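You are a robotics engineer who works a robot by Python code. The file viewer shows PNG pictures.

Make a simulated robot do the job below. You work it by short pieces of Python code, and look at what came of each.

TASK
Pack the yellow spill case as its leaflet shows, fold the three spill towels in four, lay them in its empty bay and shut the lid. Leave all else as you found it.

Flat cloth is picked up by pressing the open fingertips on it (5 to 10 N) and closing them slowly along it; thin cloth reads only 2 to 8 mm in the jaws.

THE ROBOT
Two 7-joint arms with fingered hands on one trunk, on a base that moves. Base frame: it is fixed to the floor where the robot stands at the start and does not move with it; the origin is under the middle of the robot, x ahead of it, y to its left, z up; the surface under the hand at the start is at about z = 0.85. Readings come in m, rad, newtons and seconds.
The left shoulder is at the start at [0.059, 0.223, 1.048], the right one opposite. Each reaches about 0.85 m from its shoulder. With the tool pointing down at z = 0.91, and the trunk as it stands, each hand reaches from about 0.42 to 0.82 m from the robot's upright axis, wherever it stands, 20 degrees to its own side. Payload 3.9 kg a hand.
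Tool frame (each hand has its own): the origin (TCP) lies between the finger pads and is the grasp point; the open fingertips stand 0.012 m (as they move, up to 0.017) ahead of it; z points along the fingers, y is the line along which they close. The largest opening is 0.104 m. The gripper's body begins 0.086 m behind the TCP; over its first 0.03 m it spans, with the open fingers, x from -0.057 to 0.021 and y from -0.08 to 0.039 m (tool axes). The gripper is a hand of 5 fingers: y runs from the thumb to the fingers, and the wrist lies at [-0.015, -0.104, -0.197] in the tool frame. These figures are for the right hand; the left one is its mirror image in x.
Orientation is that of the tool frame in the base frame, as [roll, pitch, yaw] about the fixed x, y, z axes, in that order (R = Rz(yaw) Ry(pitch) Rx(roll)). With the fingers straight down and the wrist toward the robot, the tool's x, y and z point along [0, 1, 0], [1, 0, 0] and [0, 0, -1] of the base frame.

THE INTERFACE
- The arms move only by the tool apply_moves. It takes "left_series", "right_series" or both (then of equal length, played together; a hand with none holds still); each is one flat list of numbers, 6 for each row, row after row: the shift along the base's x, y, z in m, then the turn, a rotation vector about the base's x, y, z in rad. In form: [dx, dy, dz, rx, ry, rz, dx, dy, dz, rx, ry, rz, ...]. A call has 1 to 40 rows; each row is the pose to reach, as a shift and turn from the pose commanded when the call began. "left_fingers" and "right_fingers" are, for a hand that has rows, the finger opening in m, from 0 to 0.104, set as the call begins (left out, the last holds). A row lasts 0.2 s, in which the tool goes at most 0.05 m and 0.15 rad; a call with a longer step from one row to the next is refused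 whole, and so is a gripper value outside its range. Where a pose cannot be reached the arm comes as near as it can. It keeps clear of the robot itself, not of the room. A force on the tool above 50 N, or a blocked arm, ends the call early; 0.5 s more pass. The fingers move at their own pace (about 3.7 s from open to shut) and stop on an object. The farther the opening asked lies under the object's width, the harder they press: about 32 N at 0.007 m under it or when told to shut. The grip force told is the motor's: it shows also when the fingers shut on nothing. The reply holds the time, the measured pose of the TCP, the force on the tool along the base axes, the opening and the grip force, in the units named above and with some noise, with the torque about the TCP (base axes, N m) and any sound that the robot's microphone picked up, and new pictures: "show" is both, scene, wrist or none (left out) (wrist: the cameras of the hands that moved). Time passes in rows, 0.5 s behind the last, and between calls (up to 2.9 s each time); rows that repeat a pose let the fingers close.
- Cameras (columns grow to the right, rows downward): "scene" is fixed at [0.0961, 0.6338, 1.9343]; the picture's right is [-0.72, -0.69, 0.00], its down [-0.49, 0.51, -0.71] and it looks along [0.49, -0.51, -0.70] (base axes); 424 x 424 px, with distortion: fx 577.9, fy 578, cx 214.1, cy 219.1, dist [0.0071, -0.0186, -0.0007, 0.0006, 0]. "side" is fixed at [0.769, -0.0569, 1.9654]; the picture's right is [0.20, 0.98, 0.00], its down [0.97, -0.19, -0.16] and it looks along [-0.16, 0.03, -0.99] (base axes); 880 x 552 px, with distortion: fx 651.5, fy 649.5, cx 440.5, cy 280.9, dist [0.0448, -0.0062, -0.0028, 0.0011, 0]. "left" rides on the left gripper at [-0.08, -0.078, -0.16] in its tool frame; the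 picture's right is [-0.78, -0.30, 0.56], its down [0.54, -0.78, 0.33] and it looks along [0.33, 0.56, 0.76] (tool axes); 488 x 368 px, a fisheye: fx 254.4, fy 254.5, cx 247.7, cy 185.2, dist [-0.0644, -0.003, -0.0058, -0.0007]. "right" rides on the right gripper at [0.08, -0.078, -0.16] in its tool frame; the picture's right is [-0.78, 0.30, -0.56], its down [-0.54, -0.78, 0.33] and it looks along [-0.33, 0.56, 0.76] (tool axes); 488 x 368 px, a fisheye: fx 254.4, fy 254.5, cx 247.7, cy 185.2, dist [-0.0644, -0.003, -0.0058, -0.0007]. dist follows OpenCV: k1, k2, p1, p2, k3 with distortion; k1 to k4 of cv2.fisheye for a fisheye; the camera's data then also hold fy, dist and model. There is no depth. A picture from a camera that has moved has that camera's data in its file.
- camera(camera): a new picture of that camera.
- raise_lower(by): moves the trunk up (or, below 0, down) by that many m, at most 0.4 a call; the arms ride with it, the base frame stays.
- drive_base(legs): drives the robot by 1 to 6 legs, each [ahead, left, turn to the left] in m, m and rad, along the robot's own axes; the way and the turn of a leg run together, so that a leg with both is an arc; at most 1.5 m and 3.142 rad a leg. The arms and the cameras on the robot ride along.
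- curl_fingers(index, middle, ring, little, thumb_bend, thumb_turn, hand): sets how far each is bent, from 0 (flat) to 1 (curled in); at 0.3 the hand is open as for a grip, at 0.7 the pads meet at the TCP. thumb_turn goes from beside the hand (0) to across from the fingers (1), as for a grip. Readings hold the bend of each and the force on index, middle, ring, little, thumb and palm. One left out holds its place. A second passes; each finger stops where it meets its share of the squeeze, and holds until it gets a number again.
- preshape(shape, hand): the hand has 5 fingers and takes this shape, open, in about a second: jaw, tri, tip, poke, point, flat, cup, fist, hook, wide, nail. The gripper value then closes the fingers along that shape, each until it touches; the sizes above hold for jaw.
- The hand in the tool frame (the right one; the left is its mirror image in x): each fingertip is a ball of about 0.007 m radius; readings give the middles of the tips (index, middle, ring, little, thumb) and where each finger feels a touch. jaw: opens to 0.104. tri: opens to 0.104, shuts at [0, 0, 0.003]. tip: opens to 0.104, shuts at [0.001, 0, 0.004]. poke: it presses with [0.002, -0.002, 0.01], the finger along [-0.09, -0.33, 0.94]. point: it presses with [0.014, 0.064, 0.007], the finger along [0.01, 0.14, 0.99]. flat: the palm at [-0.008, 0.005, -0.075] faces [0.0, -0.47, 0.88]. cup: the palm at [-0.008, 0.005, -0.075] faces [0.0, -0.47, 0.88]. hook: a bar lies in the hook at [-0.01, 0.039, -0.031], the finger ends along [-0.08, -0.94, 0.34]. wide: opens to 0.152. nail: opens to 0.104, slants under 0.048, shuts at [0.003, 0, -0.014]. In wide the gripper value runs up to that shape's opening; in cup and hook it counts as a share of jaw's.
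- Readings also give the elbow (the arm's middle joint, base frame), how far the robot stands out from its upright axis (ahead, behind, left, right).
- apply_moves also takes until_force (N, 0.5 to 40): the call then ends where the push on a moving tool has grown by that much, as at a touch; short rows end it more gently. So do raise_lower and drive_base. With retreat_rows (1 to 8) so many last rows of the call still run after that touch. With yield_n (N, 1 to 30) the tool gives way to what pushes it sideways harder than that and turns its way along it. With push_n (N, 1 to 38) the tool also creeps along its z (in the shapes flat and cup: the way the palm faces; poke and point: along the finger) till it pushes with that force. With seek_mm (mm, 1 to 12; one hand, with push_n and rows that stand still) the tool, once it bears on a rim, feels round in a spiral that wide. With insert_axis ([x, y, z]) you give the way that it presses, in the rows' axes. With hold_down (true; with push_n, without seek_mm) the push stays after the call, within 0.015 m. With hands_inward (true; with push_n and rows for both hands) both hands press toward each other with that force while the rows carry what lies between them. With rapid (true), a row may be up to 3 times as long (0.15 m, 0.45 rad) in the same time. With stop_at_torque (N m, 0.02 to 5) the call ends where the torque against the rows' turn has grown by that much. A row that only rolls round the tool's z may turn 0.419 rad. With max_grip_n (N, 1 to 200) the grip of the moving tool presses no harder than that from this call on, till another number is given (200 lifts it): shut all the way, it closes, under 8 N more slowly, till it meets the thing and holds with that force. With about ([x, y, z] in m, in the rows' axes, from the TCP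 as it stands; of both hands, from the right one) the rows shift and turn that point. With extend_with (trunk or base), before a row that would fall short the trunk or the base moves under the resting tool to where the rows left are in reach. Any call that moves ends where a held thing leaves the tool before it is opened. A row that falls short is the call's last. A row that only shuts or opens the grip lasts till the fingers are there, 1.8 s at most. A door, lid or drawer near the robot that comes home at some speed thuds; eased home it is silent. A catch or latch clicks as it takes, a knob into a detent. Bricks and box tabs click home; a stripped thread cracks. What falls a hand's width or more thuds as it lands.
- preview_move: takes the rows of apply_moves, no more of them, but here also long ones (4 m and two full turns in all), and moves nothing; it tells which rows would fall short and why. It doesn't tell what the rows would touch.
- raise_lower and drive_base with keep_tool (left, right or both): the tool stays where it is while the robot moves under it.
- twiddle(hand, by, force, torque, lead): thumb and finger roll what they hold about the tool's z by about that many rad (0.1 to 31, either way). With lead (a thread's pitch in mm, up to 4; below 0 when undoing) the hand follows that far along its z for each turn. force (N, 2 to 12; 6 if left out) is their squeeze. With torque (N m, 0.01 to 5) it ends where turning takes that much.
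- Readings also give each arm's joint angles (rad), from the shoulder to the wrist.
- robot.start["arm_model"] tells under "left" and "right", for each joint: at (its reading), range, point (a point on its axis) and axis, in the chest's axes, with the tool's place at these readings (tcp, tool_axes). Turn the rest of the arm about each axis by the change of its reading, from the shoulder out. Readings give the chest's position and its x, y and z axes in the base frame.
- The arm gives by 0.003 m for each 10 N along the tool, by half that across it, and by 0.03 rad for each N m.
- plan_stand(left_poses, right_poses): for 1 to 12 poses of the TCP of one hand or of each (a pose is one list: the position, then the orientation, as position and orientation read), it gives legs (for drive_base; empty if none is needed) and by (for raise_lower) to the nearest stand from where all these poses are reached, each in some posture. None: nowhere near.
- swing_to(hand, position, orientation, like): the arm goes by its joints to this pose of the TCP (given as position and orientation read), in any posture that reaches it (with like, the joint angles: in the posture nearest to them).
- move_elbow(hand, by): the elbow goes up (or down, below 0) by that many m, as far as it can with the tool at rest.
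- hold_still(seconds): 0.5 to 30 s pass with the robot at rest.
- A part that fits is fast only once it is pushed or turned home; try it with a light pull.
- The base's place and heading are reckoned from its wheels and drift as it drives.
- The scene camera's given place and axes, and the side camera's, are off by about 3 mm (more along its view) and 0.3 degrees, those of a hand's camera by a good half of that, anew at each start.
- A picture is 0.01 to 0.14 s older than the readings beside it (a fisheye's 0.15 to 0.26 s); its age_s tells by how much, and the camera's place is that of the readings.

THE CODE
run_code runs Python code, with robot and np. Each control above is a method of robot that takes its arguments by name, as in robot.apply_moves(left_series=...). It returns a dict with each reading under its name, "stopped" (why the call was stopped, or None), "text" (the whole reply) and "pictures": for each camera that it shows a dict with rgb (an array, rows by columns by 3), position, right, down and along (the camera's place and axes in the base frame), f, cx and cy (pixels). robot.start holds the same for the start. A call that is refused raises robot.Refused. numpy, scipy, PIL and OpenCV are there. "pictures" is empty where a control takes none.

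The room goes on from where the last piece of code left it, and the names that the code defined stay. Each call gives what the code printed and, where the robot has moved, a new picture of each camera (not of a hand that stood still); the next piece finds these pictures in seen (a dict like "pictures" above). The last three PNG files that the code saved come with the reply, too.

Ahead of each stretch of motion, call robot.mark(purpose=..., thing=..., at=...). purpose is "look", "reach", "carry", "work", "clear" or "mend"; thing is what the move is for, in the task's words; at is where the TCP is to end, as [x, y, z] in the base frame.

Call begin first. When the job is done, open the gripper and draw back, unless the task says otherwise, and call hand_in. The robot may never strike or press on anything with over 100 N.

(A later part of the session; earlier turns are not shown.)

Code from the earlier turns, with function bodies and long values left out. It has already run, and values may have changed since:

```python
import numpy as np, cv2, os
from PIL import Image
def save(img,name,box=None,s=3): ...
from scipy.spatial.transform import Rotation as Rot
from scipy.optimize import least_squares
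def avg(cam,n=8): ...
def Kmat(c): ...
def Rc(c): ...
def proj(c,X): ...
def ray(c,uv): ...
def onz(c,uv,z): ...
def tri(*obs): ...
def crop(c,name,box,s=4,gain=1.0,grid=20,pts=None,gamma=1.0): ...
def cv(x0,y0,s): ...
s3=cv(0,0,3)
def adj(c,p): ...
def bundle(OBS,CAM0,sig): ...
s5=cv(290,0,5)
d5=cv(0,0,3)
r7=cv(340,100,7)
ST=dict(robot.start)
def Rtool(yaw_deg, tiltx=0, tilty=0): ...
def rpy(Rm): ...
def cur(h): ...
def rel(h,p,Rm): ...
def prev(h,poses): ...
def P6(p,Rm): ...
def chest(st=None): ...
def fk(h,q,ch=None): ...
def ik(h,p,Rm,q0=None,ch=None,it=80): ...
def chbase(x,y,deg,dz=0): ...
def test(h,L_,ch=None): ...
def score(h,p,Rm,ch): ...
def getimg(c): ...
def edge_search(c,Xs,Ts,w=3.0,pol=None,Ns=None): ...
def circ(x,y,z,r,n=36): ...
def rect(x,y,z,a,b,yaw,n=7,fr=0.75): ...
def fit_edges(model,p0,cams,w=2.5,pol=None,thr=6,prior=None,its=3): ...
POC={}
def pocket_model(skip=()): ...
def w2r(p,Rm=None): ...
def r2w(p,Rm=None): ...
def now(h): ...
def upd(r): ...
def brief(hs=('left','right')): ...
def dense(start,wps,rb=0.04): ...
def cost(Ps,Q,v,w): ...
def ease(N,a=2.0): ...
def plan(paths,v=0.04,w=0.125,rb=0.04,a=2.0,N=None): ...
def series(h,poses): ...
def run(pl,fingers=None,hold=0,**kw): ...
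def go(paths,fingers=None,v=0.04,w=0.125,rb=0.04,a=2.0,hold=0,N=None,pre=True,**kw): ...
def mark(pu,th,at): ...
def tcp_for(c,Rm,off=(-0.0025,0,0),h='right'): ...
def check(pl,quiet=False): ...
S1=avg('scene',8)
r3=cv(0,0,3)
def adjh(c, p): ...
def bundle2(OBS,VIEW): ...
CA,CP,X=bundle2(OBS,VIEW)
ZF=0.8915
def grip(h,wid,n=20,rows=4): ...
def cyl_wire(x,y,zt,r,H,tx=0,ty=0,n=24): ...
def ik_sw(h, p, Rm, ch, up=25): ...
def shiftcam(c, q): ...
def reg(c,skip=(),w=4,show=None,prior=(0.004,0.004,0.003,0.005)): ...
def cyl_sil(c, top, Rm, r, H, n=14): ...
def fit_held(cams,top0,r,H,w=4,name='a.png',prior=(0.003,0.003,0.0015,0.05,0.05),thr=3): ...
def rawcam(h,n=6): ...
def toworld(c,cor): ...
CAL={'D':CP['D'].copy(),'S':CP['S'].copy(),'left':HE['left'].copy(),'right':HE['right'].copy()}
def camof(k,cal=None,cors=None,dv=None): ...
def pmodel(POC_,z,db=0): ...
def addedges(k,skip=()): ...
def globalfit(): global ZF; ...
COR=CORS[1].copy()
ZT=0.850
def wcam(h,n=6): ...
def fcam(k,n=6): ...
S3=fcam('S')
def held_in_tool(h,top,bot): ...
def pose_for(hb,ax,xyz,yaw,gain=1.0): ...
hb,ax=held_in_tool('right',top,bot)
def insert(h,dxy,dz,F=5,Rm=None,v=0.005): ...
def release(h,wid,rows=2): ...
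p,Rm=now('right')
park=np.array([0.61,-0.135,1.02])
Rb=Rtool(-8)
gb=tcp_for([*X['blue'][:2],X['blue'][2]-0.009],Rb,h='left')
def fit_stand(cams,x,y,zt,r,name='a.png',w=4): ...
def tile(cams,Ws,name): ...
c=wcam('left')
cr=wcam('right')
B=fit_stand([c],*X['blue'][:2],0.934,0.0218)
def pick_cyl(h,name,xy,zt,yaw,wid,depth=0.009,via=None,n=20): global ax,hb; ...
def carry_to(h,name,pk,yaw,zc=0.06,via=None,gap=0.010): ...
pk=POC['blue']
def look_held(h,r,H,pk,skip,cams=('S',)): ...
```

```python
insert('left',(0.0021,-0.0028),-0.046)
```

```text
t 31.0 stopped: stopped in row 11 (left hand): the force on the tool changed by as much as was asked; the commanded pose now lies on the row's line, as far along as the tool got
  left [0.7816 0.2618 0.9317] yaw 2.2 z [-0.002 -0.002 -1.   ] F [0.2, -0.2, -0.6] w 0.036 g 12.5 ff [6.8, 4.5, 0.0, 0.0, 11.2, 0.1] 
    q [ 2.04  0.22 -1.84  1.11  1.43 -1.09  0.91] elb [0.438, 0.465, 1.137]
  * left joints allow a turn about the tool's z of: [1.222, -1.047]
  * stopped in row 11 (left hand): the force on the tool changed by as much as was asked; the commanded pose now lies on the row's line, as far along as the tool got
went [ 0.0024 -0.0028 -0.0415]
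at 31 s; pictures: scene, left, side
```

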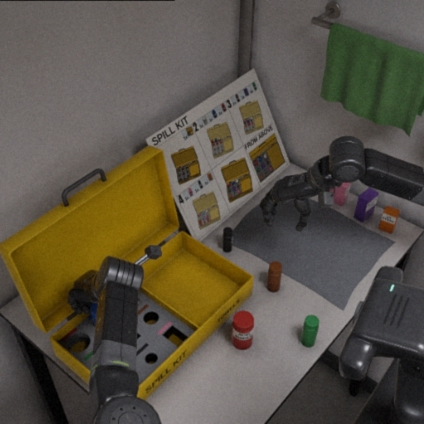

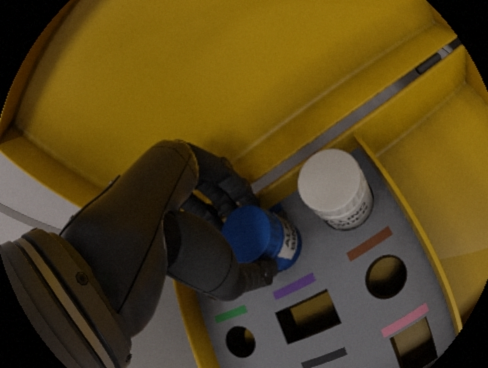

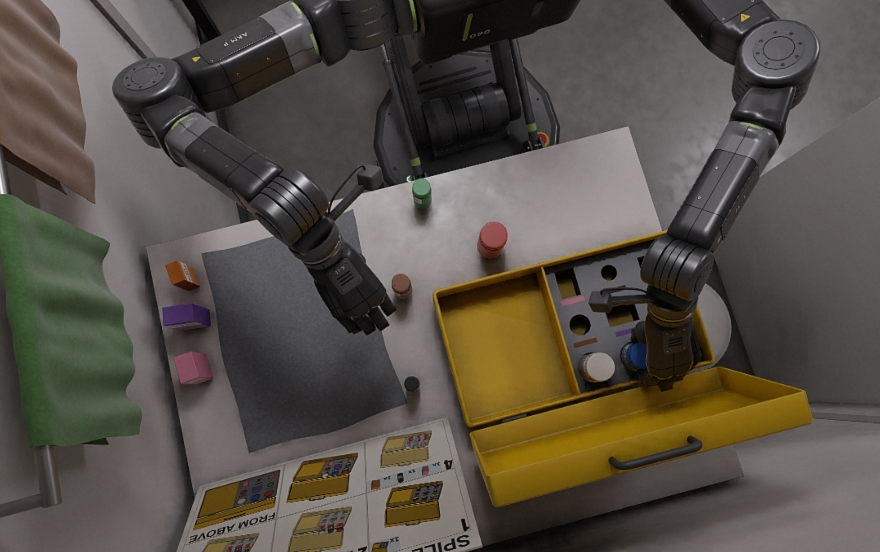

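```python
COR[:2]-=[0.0003,0.0012]
p,Rm=now('left')
mark('clear','blue bottle',p+[0,0,0.04])
release('left',0.056)
Rr=Rtool(-25); g=tcp_for([0.5433,0.0765,0.925],Rr,h='left'); mark('reach','red bottle',g)
go({'left':[(p+[0,0,0.055],Rm,0.03),(g+[0,0,0.06],Rr,0.035),(g,Rr)]},{'left':0.06},v=0.038)
grip('left',0.030,20,4); brief('left')
p,Rm=now('left'); hb=Rm.T@(np.array([0.5433,0.0765,ZT])-p); ax=Rm.T@np.array([0,0,1.]); print('hb',hb,np.array(ST['left_fingertips'])[[0,1,4]].ravel())
assert ST['left_gripper_width']>0.032 and ST['left_grasp_force']>8
pk=POC['red']; carry_to('left','red bottle',pk,15,zc=0.062)
top,bot=look_held('left',0.022,0.084,pk,('white','blue','red'),cams=('D',))
```

```text
t 37.2 stopped: None
  left [0.5422 0.0739 0.9251] yaw -25.1 z [ 0.001 -0.002 -1.   ] F [0.3, -0.4, 0.8] w 0.0365 g 14.3 ff [6.1, 5.6, 0.0, 0.1, 11.4, 0.0] 
    q [ 2.19  0.12 -1.75  1.86  1.32 -1.11  1.34] elb [0.427, 0.429, 1.185]
  * left joints allow a turn about the tool's z of: [2.793, -1.396]
hb [ 0.003  -0.0003  0.0751] [-0.0052  0.0248  0.0039  0.0106  0.0268  0.0043 -0.002  -0.027   0.0031]
t 40.6 stopped: None
  left [0.7757 0.3363 0.9738] yaw 14.8 z [-0.003 -0.001 -1.   ] F [0.1, -0.2, -1.3] w 0.0342 g 19.5 ff [8.4, 8.2, 0.0, 0.0, 16.4, 0.0] 
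    q [ 2.12  0.33 -1.85  1.14  1.43 -1.21  1.02] elb [0.418, 0.497, 1.161]
  * left joints allow a turn about the tool's z of: [1.396, -1.047]
cam reg (array([0.0001, 0.0009, 0.0031, 0.0012]), 0.1, 126)
bottom [0.774  0.3396 0.9018] expected [0.7744 0.339  0.8987] off pocket [-0.0007  0.0007] tilt [-1.4826  0.9976] 0.38
at 41 s; pictures: scene, left, side, a.png, b.png
```

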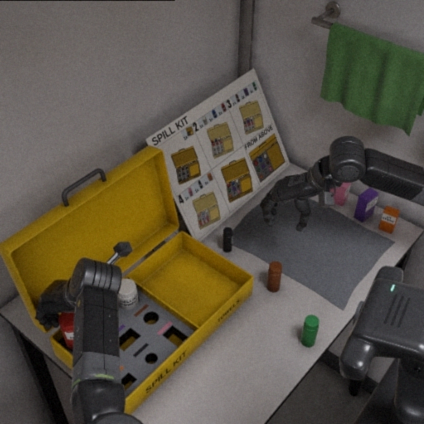

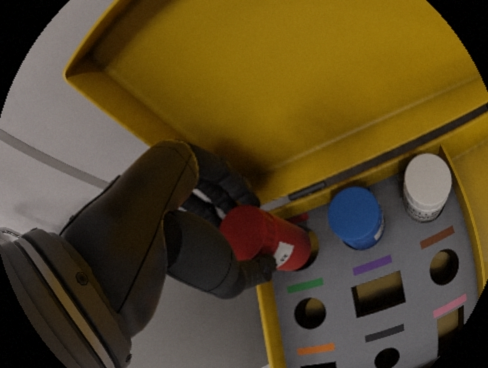

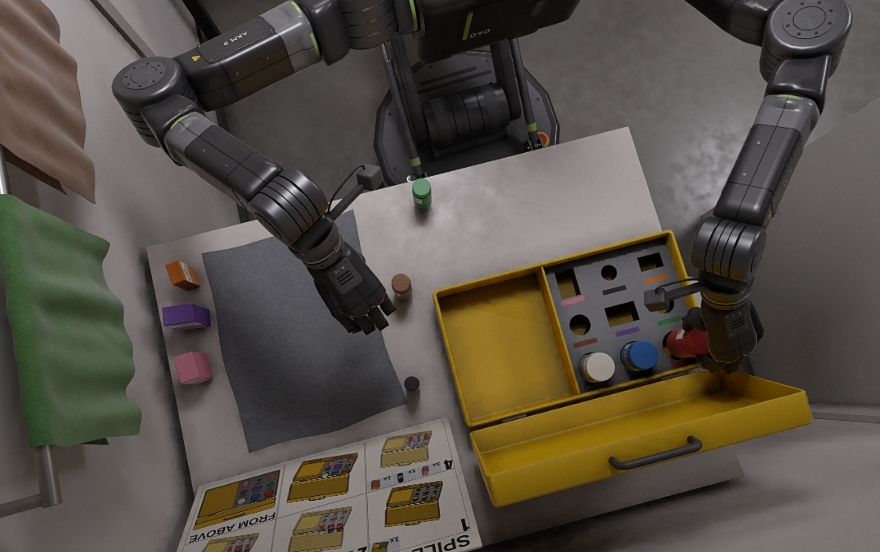

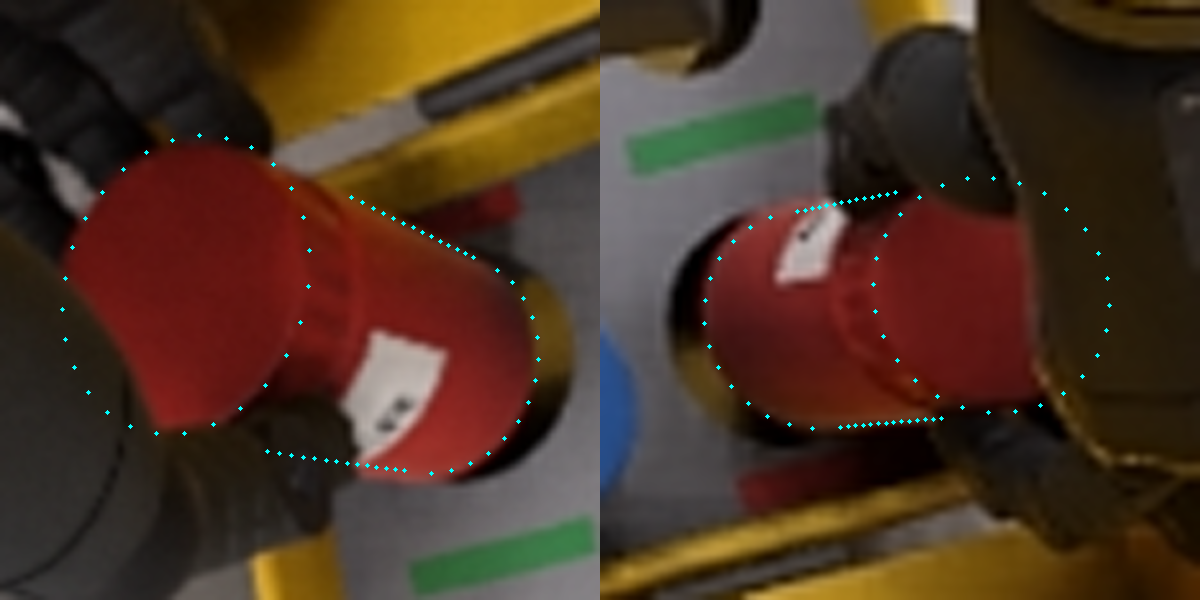

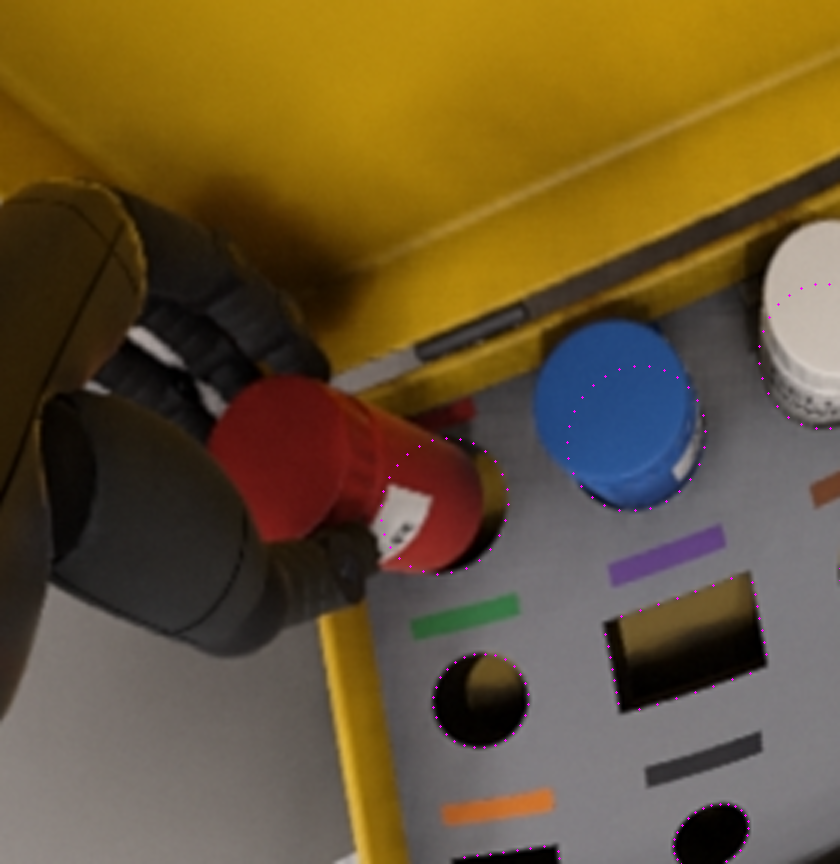

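```python
insert('left',(0.0011,-0.0012),-0.048)
```

```text
t 43.6 stopped: stopped in row 11 (left hand): the force on the tool changed by as much as was asked; the commanded pose now lies on the row's line, as far along as the tool got
  left [0.7768 0.3347 0.9317] yaw 15.3 z [-0.004  0.001 -1.   ] F [-0.2, -0.5, 0.9] w 0.0342 g 20.0 ff [9.2, 8.7, 0.0, 0.0, 18.0, 0.1] 
    q [ 2.06  0.33 -1.87  1.18  1.36 -1.17  1.09] elb [0.424, 0.5, 1.14]
  * left joints allow a turn about the tool's z of: [1.396, -1.047]
  * stopped in row 11 (left hand): the force on the tool changed by as much as was asked; the commanded pose now lies on the row's line, as far along as the tool got
went [ 0.0011 -0.0016 -0.0421]
at 44 s; pictures: scene, left, side
```

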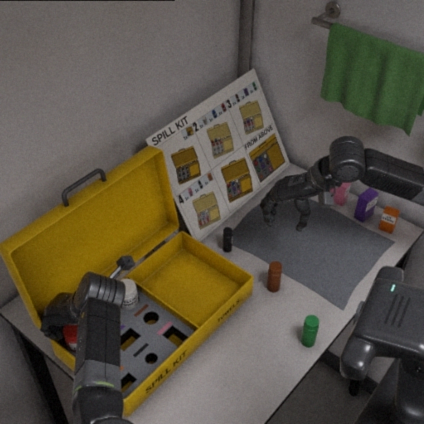

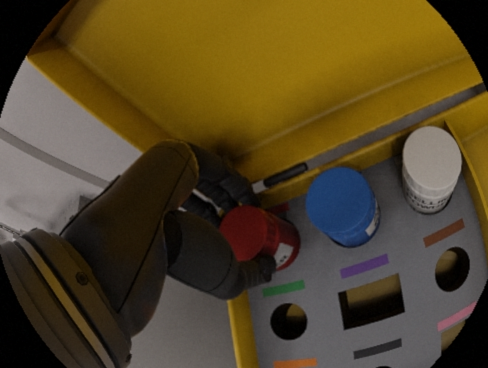

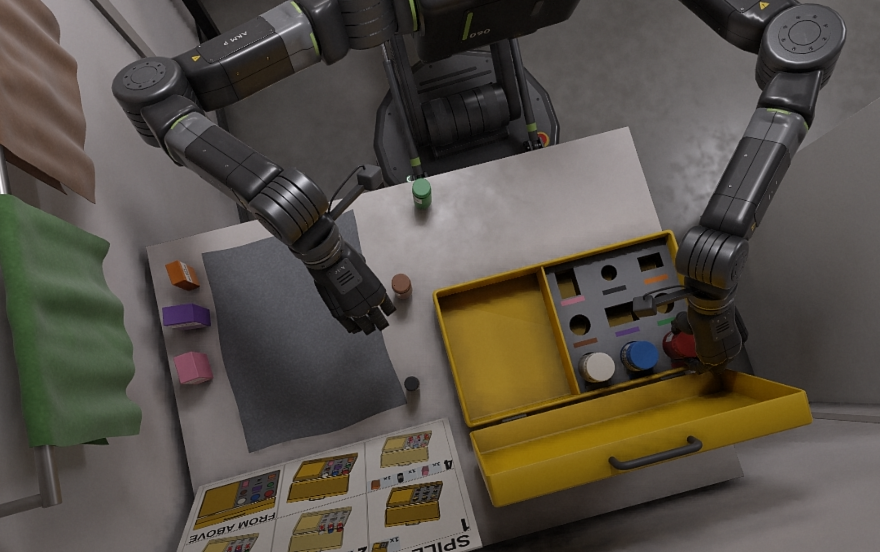

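```python
p,Rm=now('left'); parkL=np.array([0.56,0.44,1.06])
mark('clear','red bottle',parkL)
release('left',0.055)
Rr=Rtool(12); cb=np.array([0.5910,-0.0865]); g=tcp_for([*cb,0.9285-0.009],Rr)
mark('reach','brown vial',g)
go({'left':[(p+[0,0,0.06],Rm,0.03),(parkL,Rtool(0))],'right':[(g+[0,0,0.05],Rr,0.03),(g,Rr)]},{'right':0.046},v=0.036)
c=wcam('right'); print(fit_stand([c],*cb,0.9285,0.015,'c.png',w=3))
grip('right',0.016,20,4); brief('right')
p,Rm=now('right'); hb=Rm.T@(np.array([*cb,ZT])-p); ax=Rm.T@np.array([0,0,1.]); print('hb',hb,np.array(ST['right_fingertips'])[[0,1,4]].ravel())
assert ST['right_gripper_width']>0.018 and ST['right_grasp_force']>8
pk=POC['brown']; carry_to('right','brown vial',pk,10,zc=0.05)
top,bot=look_held('right',0.015,0.0785,pk,('white','blue','red','brown'),cams=('S',))
```

```text
[ 0.5914 -0.0861  0.9287  0.0152]
t 50.0 stopped: None
  right [ 0.5897 -0.0836  0.9209] yaw 11.8 z [ 0.    -0.003 -1.   ] F [0.2, -0.1, 1.8] w 0.0194 g 13.5 ff [6.9, 5.5, 0.0, 0.0, 12.9, 0.0] 
    q [ 2.12  1.3  -1.74  2.2   1.29 -1.23  0.85] elb [0.312, -0.362, 1.086]
  * right joints allow a turn about the tool's z of: [2.269, -3.665]
hb [-0.0028  0.0007  0.0709] [ 0.0072  0.0172  0.0041 -0.0107  0.0182  0.0039  0.0003 -0.0189  0.0029]
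t 53.7 stopped: None
  right [0.7107 0.1933 0.9684] yaw 10.2 z [ 0.001 -0.007 -1.   ] F [-0.2, -0.2, -0.7] w 0.02 g 13.4 ff [6.5, 5.2, 0.0, 0.0, 12.1, 0.0] 
    q [ 2.11  0.32 -1.73  1.46  1.34 -1.26  1.12] elb [0.485, -0.117, 1.159]
  * right joints allow a turn about the tool's z of: [1.571, -1.92]
cam reg (array([-0.0008,  0.0005, -0.0005,  0.0003]), 0.2, 140)
bottom [0.7065 0.1944 0.8973] expected [0.712  0.1901 0.8975] off pocket [-0.0053  0.004 ] tilt [2.8004 3.8134] 0.63
at 54 s; pictures: scene, right, left, side, c.png, a.png, b.png
```

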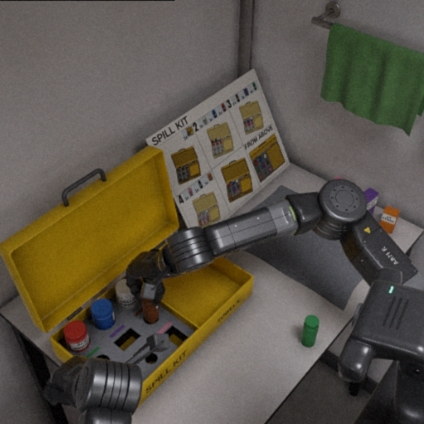

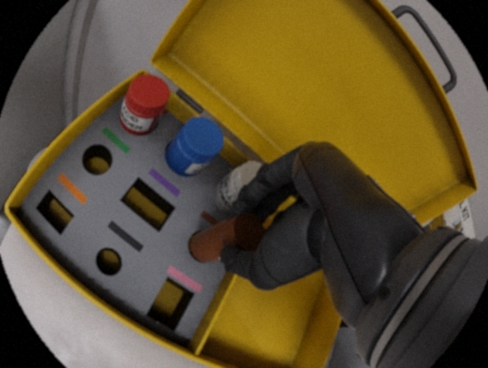

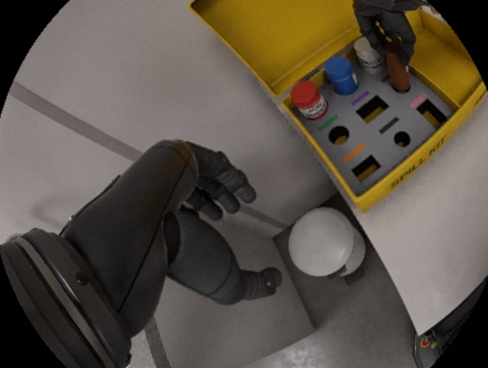

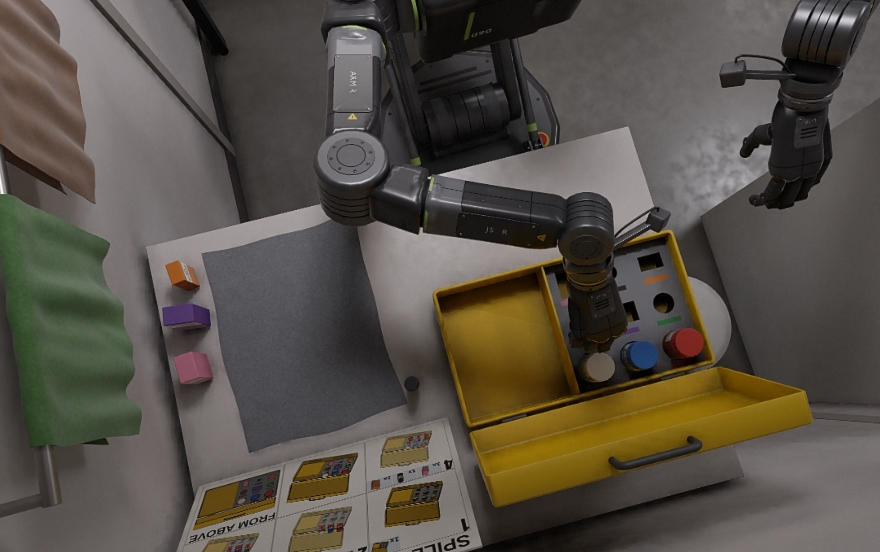

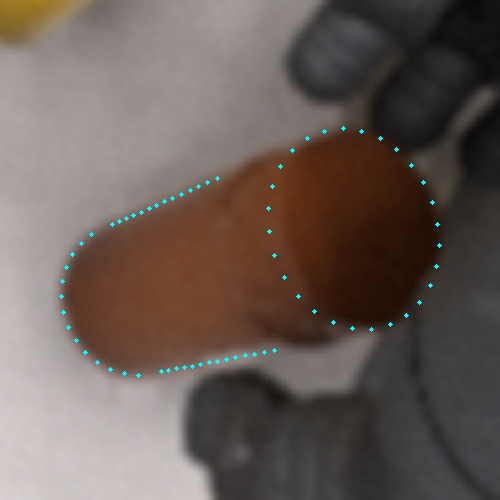

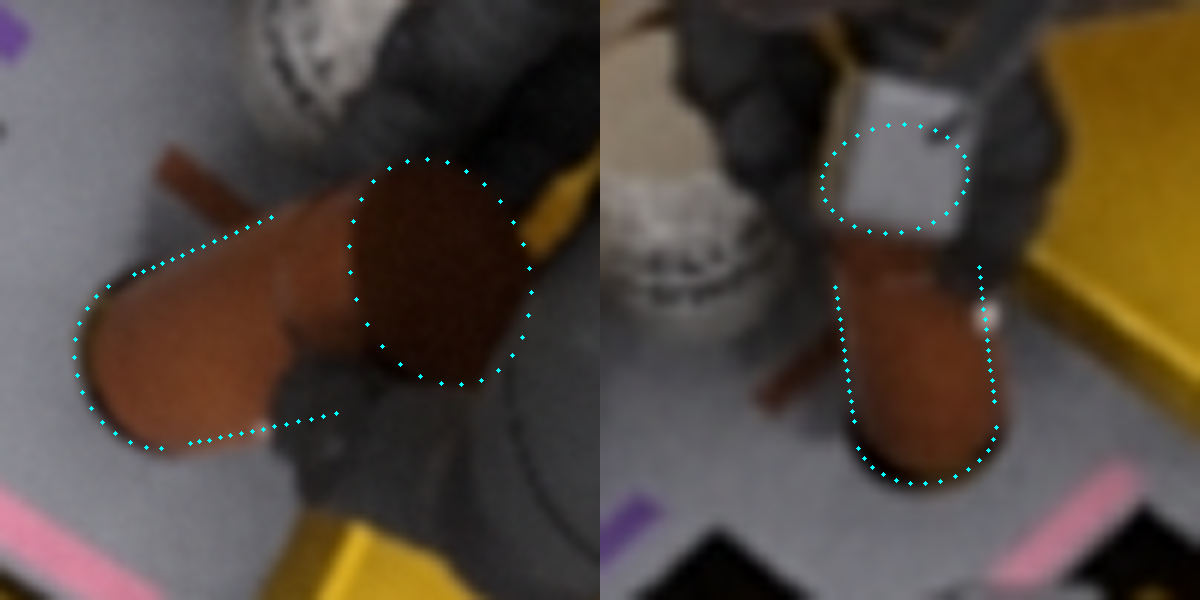

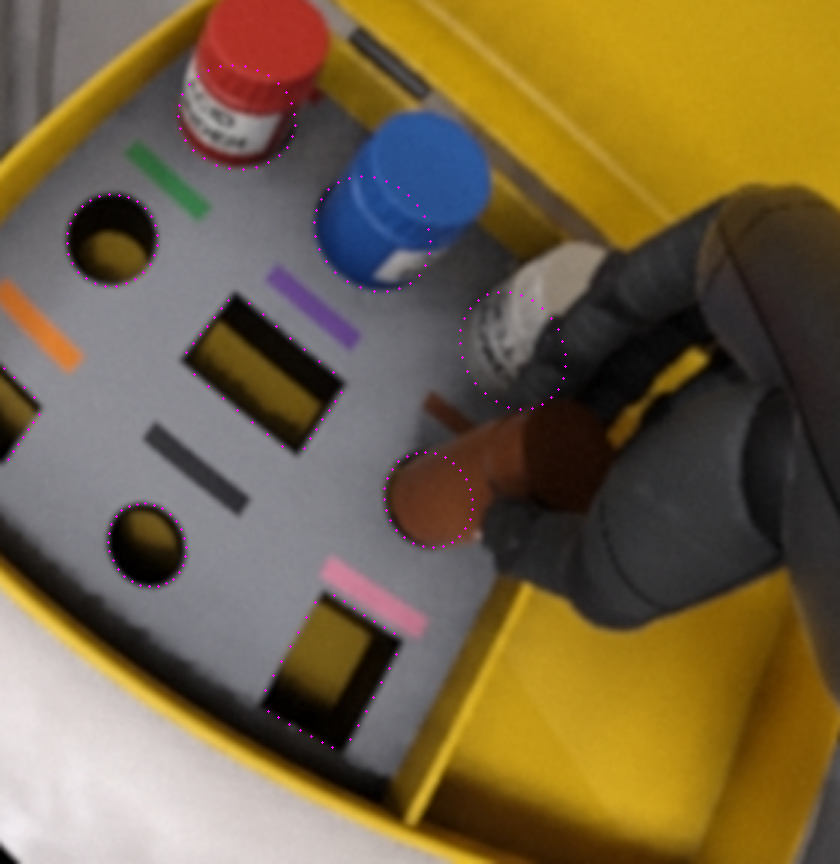

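```python
def chroma(c,name):
    im=getimg(c); Rr,G,B=im[...,0],im[...,1],im[...,2]; s=Rr+G+B+40
    v={'brown':(Rr-G)/s,'green':(G-Rr)/s,'purple':(B-G)/s,'pink':(Rr-G)/s,'orange':(Rr-G)/s,'black':-np.clip(s,0,200)/800}[name]
    o=dict(c); o['f32']=np.repeat((v*500)[...,None],3,2).astype(np.float32); return o
def fit_held2(cams,name,top0,r,H,w=5,fn='a.png',prior=(0.002,0.002,0.0007,0.06,0.06),t0=(0,0)):
    p0=np.r_[top0,t0]; p=p0.copy(); cc=[chroma(c,name) for c in cams]
    mod=lambda c,q:cyl_sil(c,q[:3],Rot.from_rotvec([q[3],q[4],0]).as_matrix(),r,H)
    for ww in(w,w*0.7,2.5,2):
        E=[edge_search(c,*mod(c,p)[:2],ww,[-1/3]*3,mod(c,p)[2]) for c in cc]
        f=lambda q:np.concatenate([(((proj(c,mod(c,q)[0])-e)*n).sum(1))[m>10] for c,(e,n,m) in zip(cc,E)]+[0.5*(q-p0)/np.array(prior)])
        s=least_squares(f,p,loss='cauchy',f_scale=0.7,x_scale=[1e-3]*3+[0.01]*2); p=s.x
    tile(cams,[mod(c,p)[0] for c in cams],fn); Rm=Rot.from_rotvec([p[3],p[4],0]).as_matrix()
    return p[:3],p[:3]-H*Rm[:,2],np.degrees(p[3:]),round(float(np.median(np.abs(s.fun))),2)
def regcam(h,skip):
    c=wcam(h); q=reg(c,skip,w=3); print(h,'reg',q); return shiftcam(c,q[0])
sk=('white','blue','red','brown')
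cr=regcam('right',sk); cl=regcam('left',sk); cs=fcam('S')
p,Rm=now('right'); top0=p+Rm@(hb+0.0785*ax)
for cams in([cr],[cl,cs],[cr,cl,cs]):
    top,bot,tl,e=fit_held2(cams,'brown',top0,0.015,0.0785,t0=(0.02,0.05)); print(top,bot,bot[:2]-pk[:2],tl,e)
```

```text
right reg (array([-0.0008,  0.0005, -0.0006,  0.0001]), 0.2, 140)
left reg (array([-0.0008, -0.0001, -0.    ,  0.0012]), 0.19, 133)
[0.7109 0.1912 0.9757] [0.7072 0.1924 0.8973] [-0.0046  0.002 ] [0.9339 2.6632] 0.39
[0.7131 0.1901 0.9752] [0.7056 0.1934 0.8971] [-0.0062  0.003 ] [2.3874 5.483 ] 0.29
[0.7126 0.1899 0.9746] [0.7071 0.1925 0.8963] [-0.0048  0.0021] [1.9185 4.0375] 0.43
at 54 s; pictures: a.png
```

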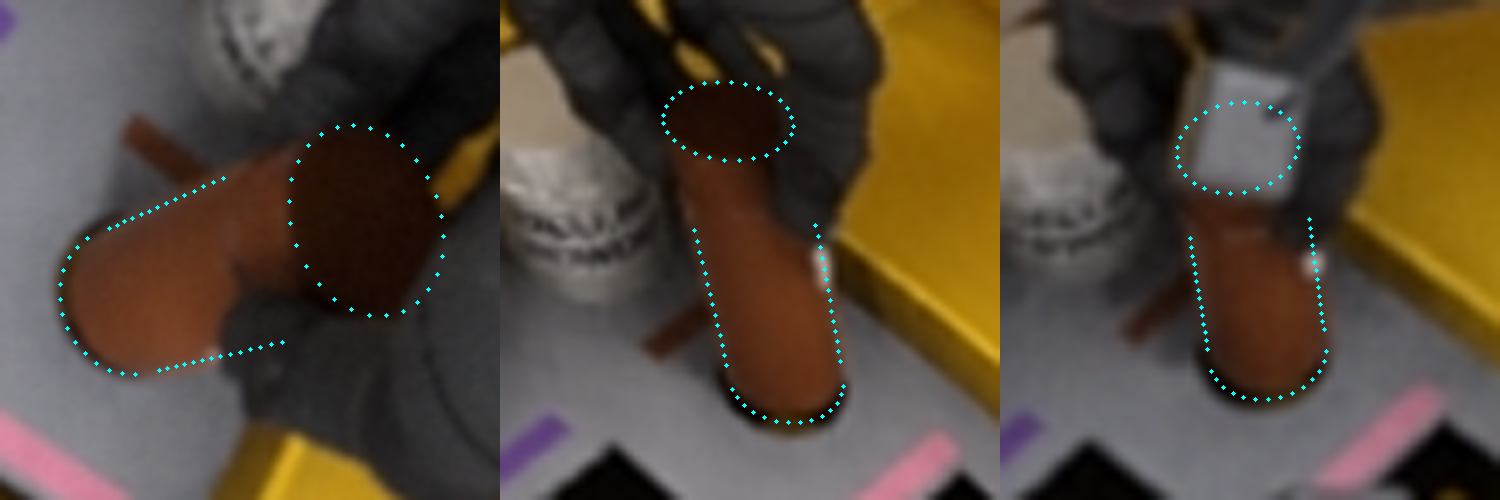

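```python
def insert2(h,top,bot,pk,F=5,yaw_fix=0.0,v=0.005,extra=0.005):
    p,R0_=now(h); a=(top-bot)/np.linalg.norm(top-bot)
    dR=Rot.from_euler('z',yaw_fix).as_matrix()@Rot.from_rotvec(np.cross(a,[0,0,1.])).as_matrix(); Rm=dR@R0_
    off=dR@(p-bot); z0=bot[2]-0.0015; z1=0.8565-extra; n=int(np.ceil((z0-z1)/v))
    big=np.linalg.norm(np.array(pk[:2])-bot[:2])>0.002 or Rot.from_matrix(dR).magnitude()>0.02
    poses=[(np.r_[pk[:2],z0]+off,Rm)]+[(np.r_[pk[:2],z0+(z1-z0)*(i+1)/n]+off,Rm) for i in range(n)]
    run({h:poses},until_force=F); brief(h); p1,R1_=now(h); zb=(p1+R1_@R0_.T@(bot-p))[2]; print('foot z',zb); return zb
zb=insert2('right',np.array([0.7122,0.1905,0.9753]),np.array([0.7074,0.1915,0.897]),pk)
```

```text
t 56.5 stopped: stopped in row 10 (right hand): the force on the tool changed by as much as was asked; the commanded pose now lies on the row's line, as far along as the tool got
  right [0.711  0.1931 0.9269] yaw 10.3 z [ 0.058 -0.014 -0.998] F [0.3, -0.6, 1.4] w 0.02 g 17.1 ff [8.5, 7.7, 0.0, 0.0, 15.4, 0.1] 
    q [ 2.06  0.34 -1.79  1.54  1.21 -1.21  1.24] elb [0.489, -0.121, 1.143]
  * right joints allow a turn about the tool's z of: [1.745, -2.094]
  * stopped in row 10 (right hand): the force on the tool changed by as much as was asked; the commanded pose now lies on the row's line, as far along as the tool got
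foot z 0.8554399194427535
at 57 s; pictures: scene, right, side
```

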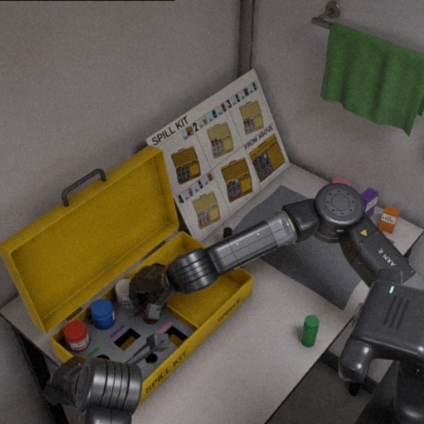

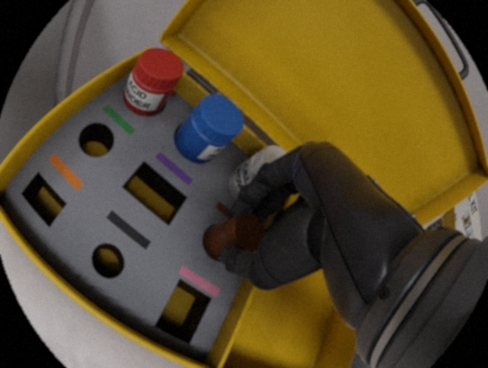

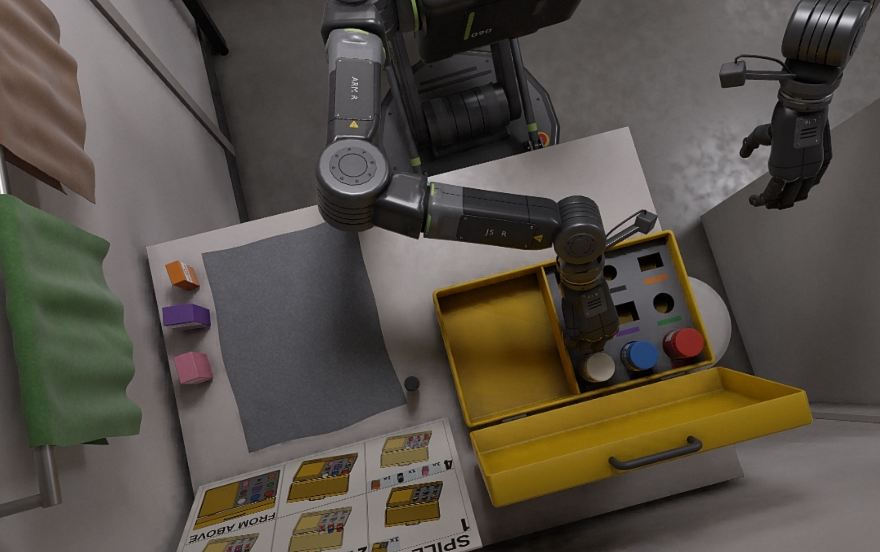

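```python
def box_edges(c,top,Rm,a,b,H,n=7):
    o=Rm.T@(np.array(c['position'])-top); Xs=[];Ts=[];Ns=[];K=[]
    ex,ey,ez=np.eye(3); faces=[(ex,ey,a,b),(ey,-ex,b,a),(-ex,-ey,a,b),(-ey,ex,b,a)]
    vis=[o@N>h/2 for N,T,h,l_ in faces]
    for i,(N,T,h,l_) in enumerate(faces):
        for s in np.linspace(-0.7,0.7,n):
            Xs.append(N*h/2+T*s*l_/2);Ts.append(T);Ns.append(N);K.append(0 if not vis[i] else 1)
            Xs.append(N*h/2+T*s*l_/2-H*ez);Ts.append(T);Ns.append(N);K.append(0 if vis[i] else 2)
        j=(i+1)%4; cor=N*h/2+T*l_/2
        for z in np.linspace(-0.008,-H+0.008,n+3):
            Xs.append(cor+z*ez);Ts.append(ez);Ns.append(N if vis[j] else T);K.append(0 if vis[i]!=vis[j] else (1 if vis[i] else 2))
    return top+np.array(Xs)@Rm.T,np.array(Ts)@Rm.T,np.array(Ns)@Rm.T,np.array(K)
def fit_box(cams,p0,prior,w=3,fn='a.png',H=None,inner=True):
    # p: x,y,ztop,a,b,yaw,tx,ty ; H None: stands on the table
    p0=np.array(p0,float); p=p0.copy()
    RR=lambda q:Rot.from_rotvec([q[6],q[7],0]).as_matrix()@Rot.from_euler('z',q[5]).as_matrix()
    mod=lambda c,q:box_edges(c,q[:3],RR(q),q[3],q[4],H or q[2]-ZT)
    for ww in(w,w*0.7,1.7,1.4):
        M=[mod(c,p) for c in cams]; E=[edge_search(c,m[0],m[1],ww,None,m[2]) for c,m in zip(cams,M)]
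        OK=[(e[2]>4)&(m[3]<(2 if inner else 1)) for e,m in zip(E,M)]
        f=lambda q:np.concatenate([(((proj(c,mod(c,q)[0])-e)*n).sum(1))[ok] for c,(e,n,m),ok in zip(cams,E,OK)]+[0.5*(q-p0)/np.array(prior)])
        s=least_squares(f,p,loss='cauchy',f_scale=0.4,x_scale=[1e-3]*5+[0.02]*3); p=s.x
    tile(cams,[mod(c,p)[0][mod(c,p)[3]<2] for c in cams],fn)
    return p,round(float(np.median(np.abs(s.fun))),2)
Dn=fcam('D',8); S1c=adjh(S1,CAL['S']); S0c=camof('S'); D=camof('D')
BX={}
for n,p0,cams,fn in(('purple',[0.574,-0.443,0.926,0.029,0.047,-0.05,0,0],[D,S1c,S3],'a.png'),('pink',[0.659,-0.4445,0.920,0.043,0.029,0.135,0,0],[D,S1c,S3],'b.png'),('orange',[0.5045,-0.440,0.924,0.035,0.021,0.235,0,0],[D,S0c,S3],'c.png')):
    BX[n],e=fit_box(cams[:2],p0,[.004,.004,.005,.002,.002,.1,1e-4,1e-4],w=2,fn=fn); print(n,BX[n],e,np.degrees(BX[n][5]))
print('bracket base',tri((S0c,s5(215,50)),(camof('R'),r7(785,432))))
print('rail end',tri((D,d5(160,1516)),(S0c,s5(112,100)),(camof('R'),r7(717,297))))
print('bracket',onz(D,d5(0,1535),1.331),onz(D,d5(120,1500),1.331))
```

```text
purple [ 0.5742 -0.4446  0.9276  0.0295  0.0478 -0.0624  0.     -0.    ] 0.12 -3.5748967013085933
pink [ 0.6589 -0.4462  0.9176  0.0432  0.0293  0.1644 -0.     -0.    ] 0.21 9.420398074067297
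orange [ 0.5028 -0.444   0.9176  0.0353  0.0218  0.2046  0.     -0.    ] 0.18 11.723916011402185
bracket base (array([ 0.7924, -0.4869,  1.3376]), [0.0006, 0.0006])
rail end (array([ 0.8049, -0.4258,  1.3318]), [0.0012, 0.0015, 0.0017])
bracket [ 0.8007 -0.4749  1.331 ] [ 0.7977 -0.439   1.331 ]
at 57 s; pictures: a.png, b.png, c.png
```

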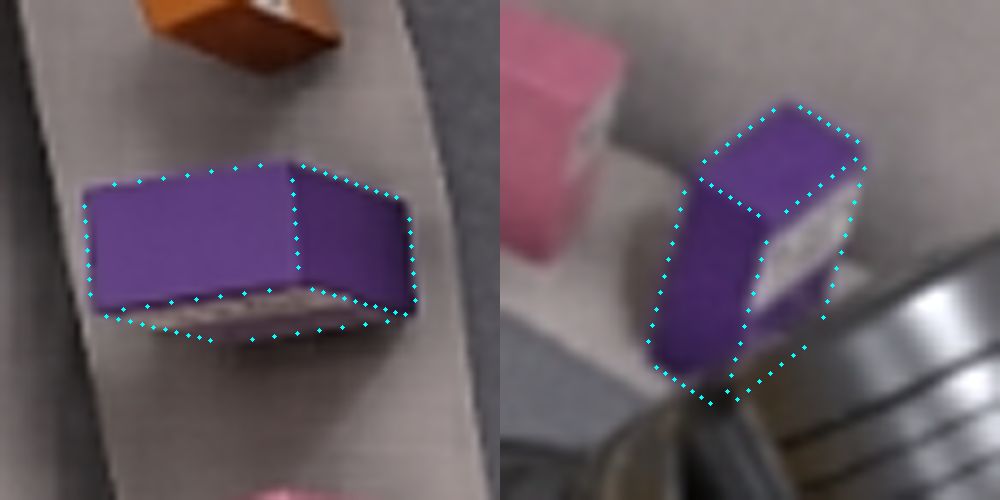

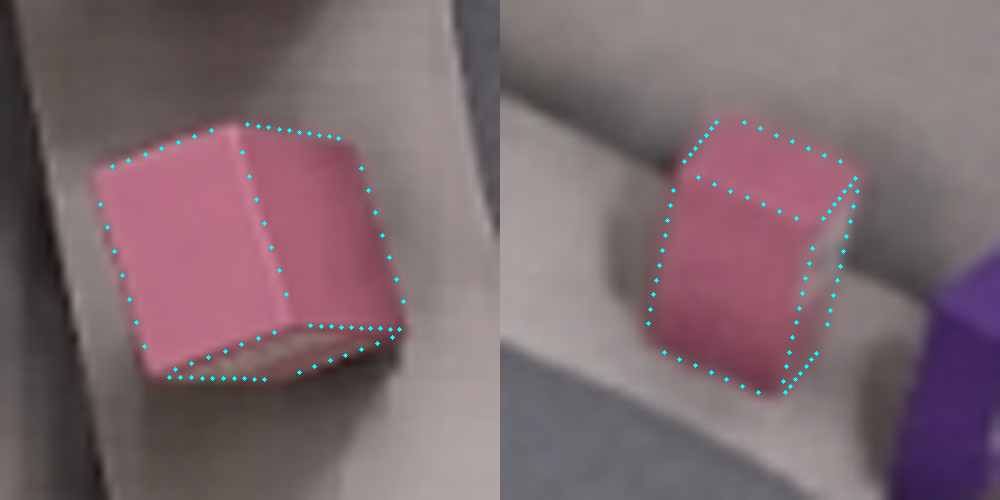

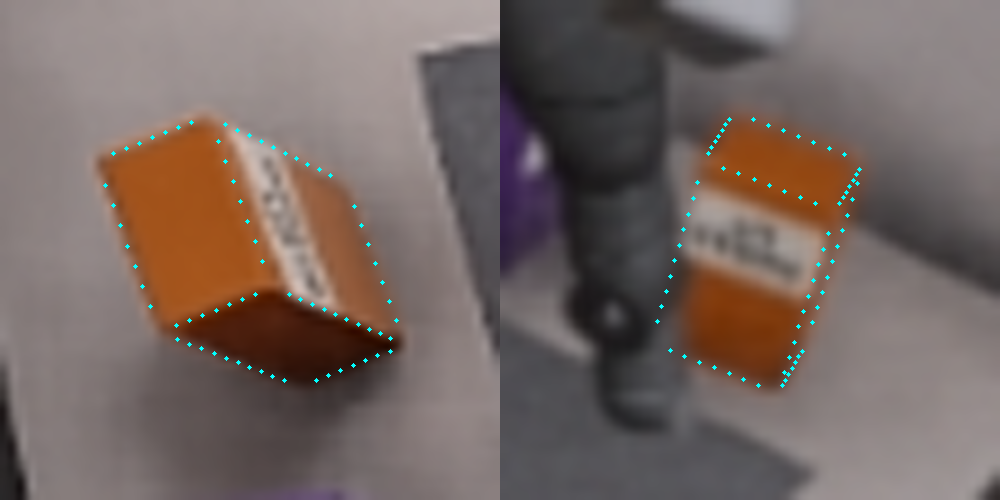

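```python
print('flange',onz(S0c,s5(214,50),1.332),onz(S0c,s5(217,47),1.332),'rod start',onz(S0c,s5(150,95),1.332))
crop(S0c,'a.png',(300,0,360,40),16,1.6,5)
# corner strip
for z in(1.0,1.2): print(onz(S0c,s3(760,20),z),onz(S0c,s3(750,200),z),onz(camof('R'),r3(1440,240),z),onz(camof('R'),r3(1140,405),z))
def vline(obs):
    A=[];b=[]
    for c,uv in obs:
        d_=ray(c,uv); n=np.array([-d_[1],d_[0]]); n/=np.linalg.norm(n); A.append(n); b.append(n@c['position'][:2])
    return np.linalg.lstsq(np.array(A),np.array(b),rcond=None)[0]
print('strip right edge',vline([(S0c,s3(760,20)),(S0c,s3(751,200)),(camof('R'),r7(700,25)),(camof('R'),r7(280,250))]))
crop(D,'b.png',(100,0,280,260),5,2.0,10)
```

```text
flange [ 0.799  -0.4979  1.332 ] [ 0.7999 -0.5014  1.332 ] rod start [ 0.793  -0.4398  1.332 ]
[ 1.4115 -0.9415  1.    ] [ 1.1392 -0.6144  1.    ] [-0.8938  0.941   1.    ] [ 1.3177 -0.6954  1.    ]
[ 1.1299 -0.6043  1.2   ] [ 0.9158 -0.3472  1.2   ] [-0.2306  0.4483  1.2   ] [ 0.8052 -0.3182  1.2   ]
strip right edge [ 1.0357 -0.4918]
at 57 s; pictures: a.png, b.png
```

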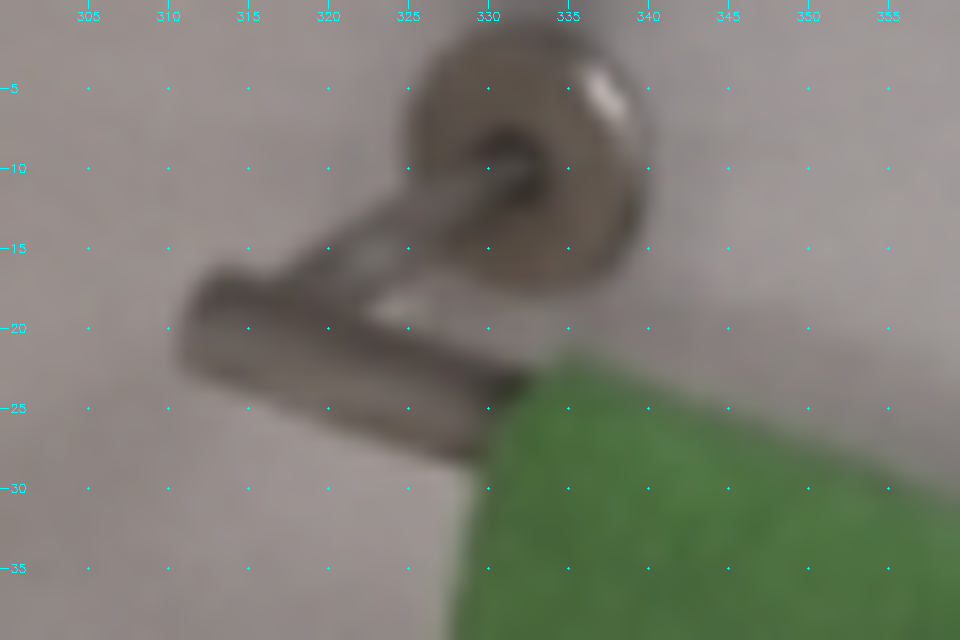

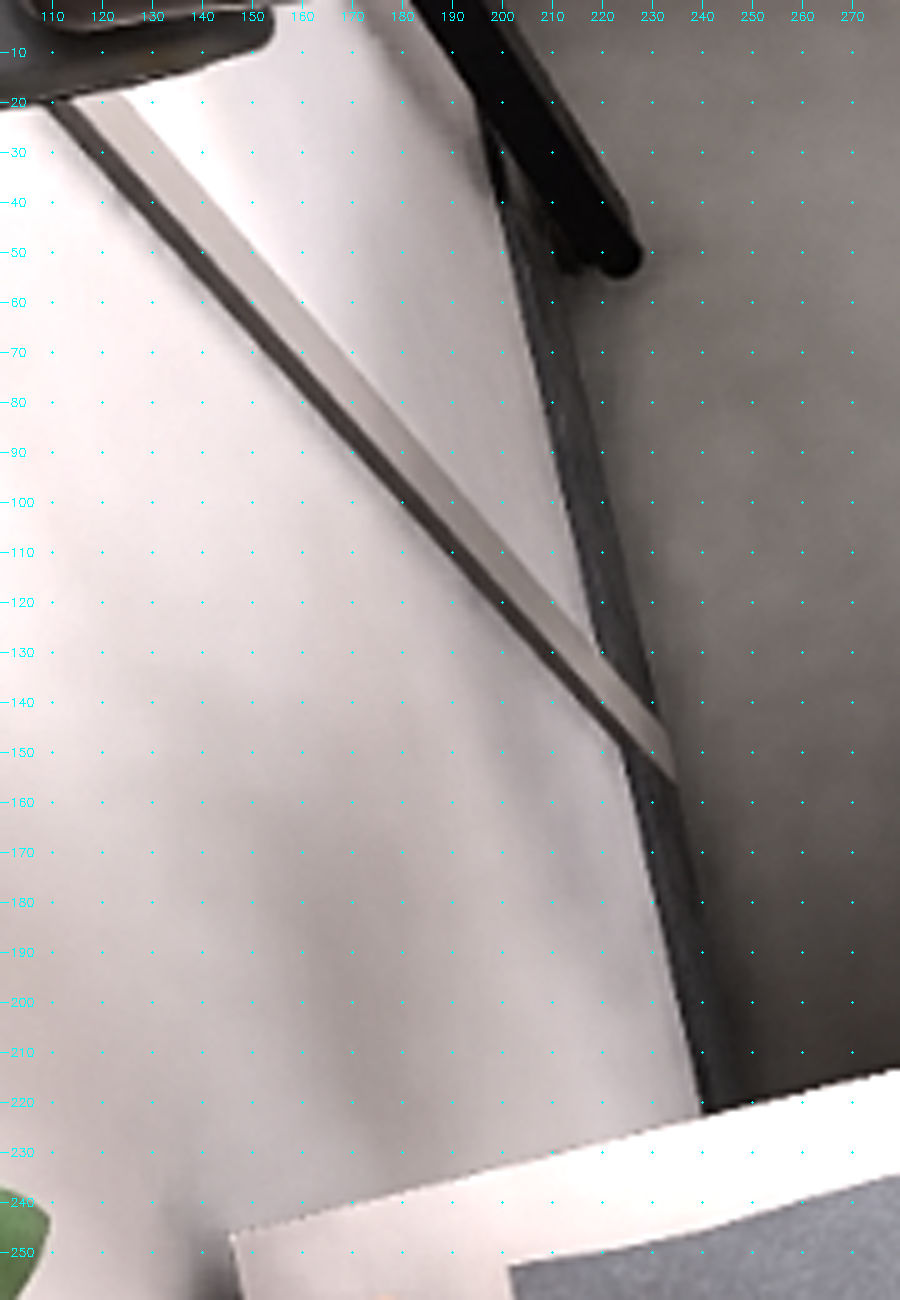

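```python
p,Rm=now('right')
mark('clear','brown vial',p+[0,0,0.05])
release('right',0.040)
b=BX['purple']; yw=np.degrees(b[5])-90; Rp=Rtool(yw); g=tcp_for([b[0],b[1],b[2]-0.011],Rp)
mark('reach','purple box',g)
paths={'right':[(p+[0,0,0.06],Rtool(8),0.03),(g+[0.01,0.09,0.075],Rtool(-80),0.06),(g+[0,0,0.04],Rp)]}
pl=plan(paths); print(check(pl))
go(paths,{'right':0.064})
brief('right')
c=wcam('right'); bb,e=fit_box([c],b,[.004,.004,.002,.0005,.0005,.05,1e-4,1e-4],w=3); print(bb,bb-b,e)
for n in('pink','orange'):
    bb,e=fit_box([c,D],BX[n],[.004,.004,.004,.001,.001,.05,1e-4,1e-4],w=2,fn=n+'.png'); print(n,bb,e)
```

```text
preview 20 rows: ['every row is in reach']
True
t 63.3 stopped: None
  right [ 0.5762 -0.4444  0.9567] yaw -93.6 z [-0.003 -0.006 -1.   ] F [-0.1, -0.2, 0.1] w 0.0626 g 0.1 ff [0.0, 0.0, 0.0, 0.0, 0.1, 0.0] 
    q [ 2.35  1.41 -1.94  1.51  0.98 -1.92  1.63] elb [0.277, -0.3761, 1.083]
  * right joints allow a turn about the tool's z of: [0.873, -2.967]
[ 0.5744 -0.4416  0.9305  0.0295  0.047  -0.0329  0.      0.    ] [ 0.0002  0.003   0.003  -0.     -0.0008  0.0295  0.      0.    ] 0.23
pink [ 0.6595 -0.4435  0.9229  0.0429  0.0292  0.1562 -0.     -0.    ] 0.3
orange [ 0.5033 -0.4436  0.9195  0.035   0.0215  0.2072  0.     -0.    ] 0.11
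at 63 s; pictures: scene, right, side, a.png, pink.png, orange.png
```

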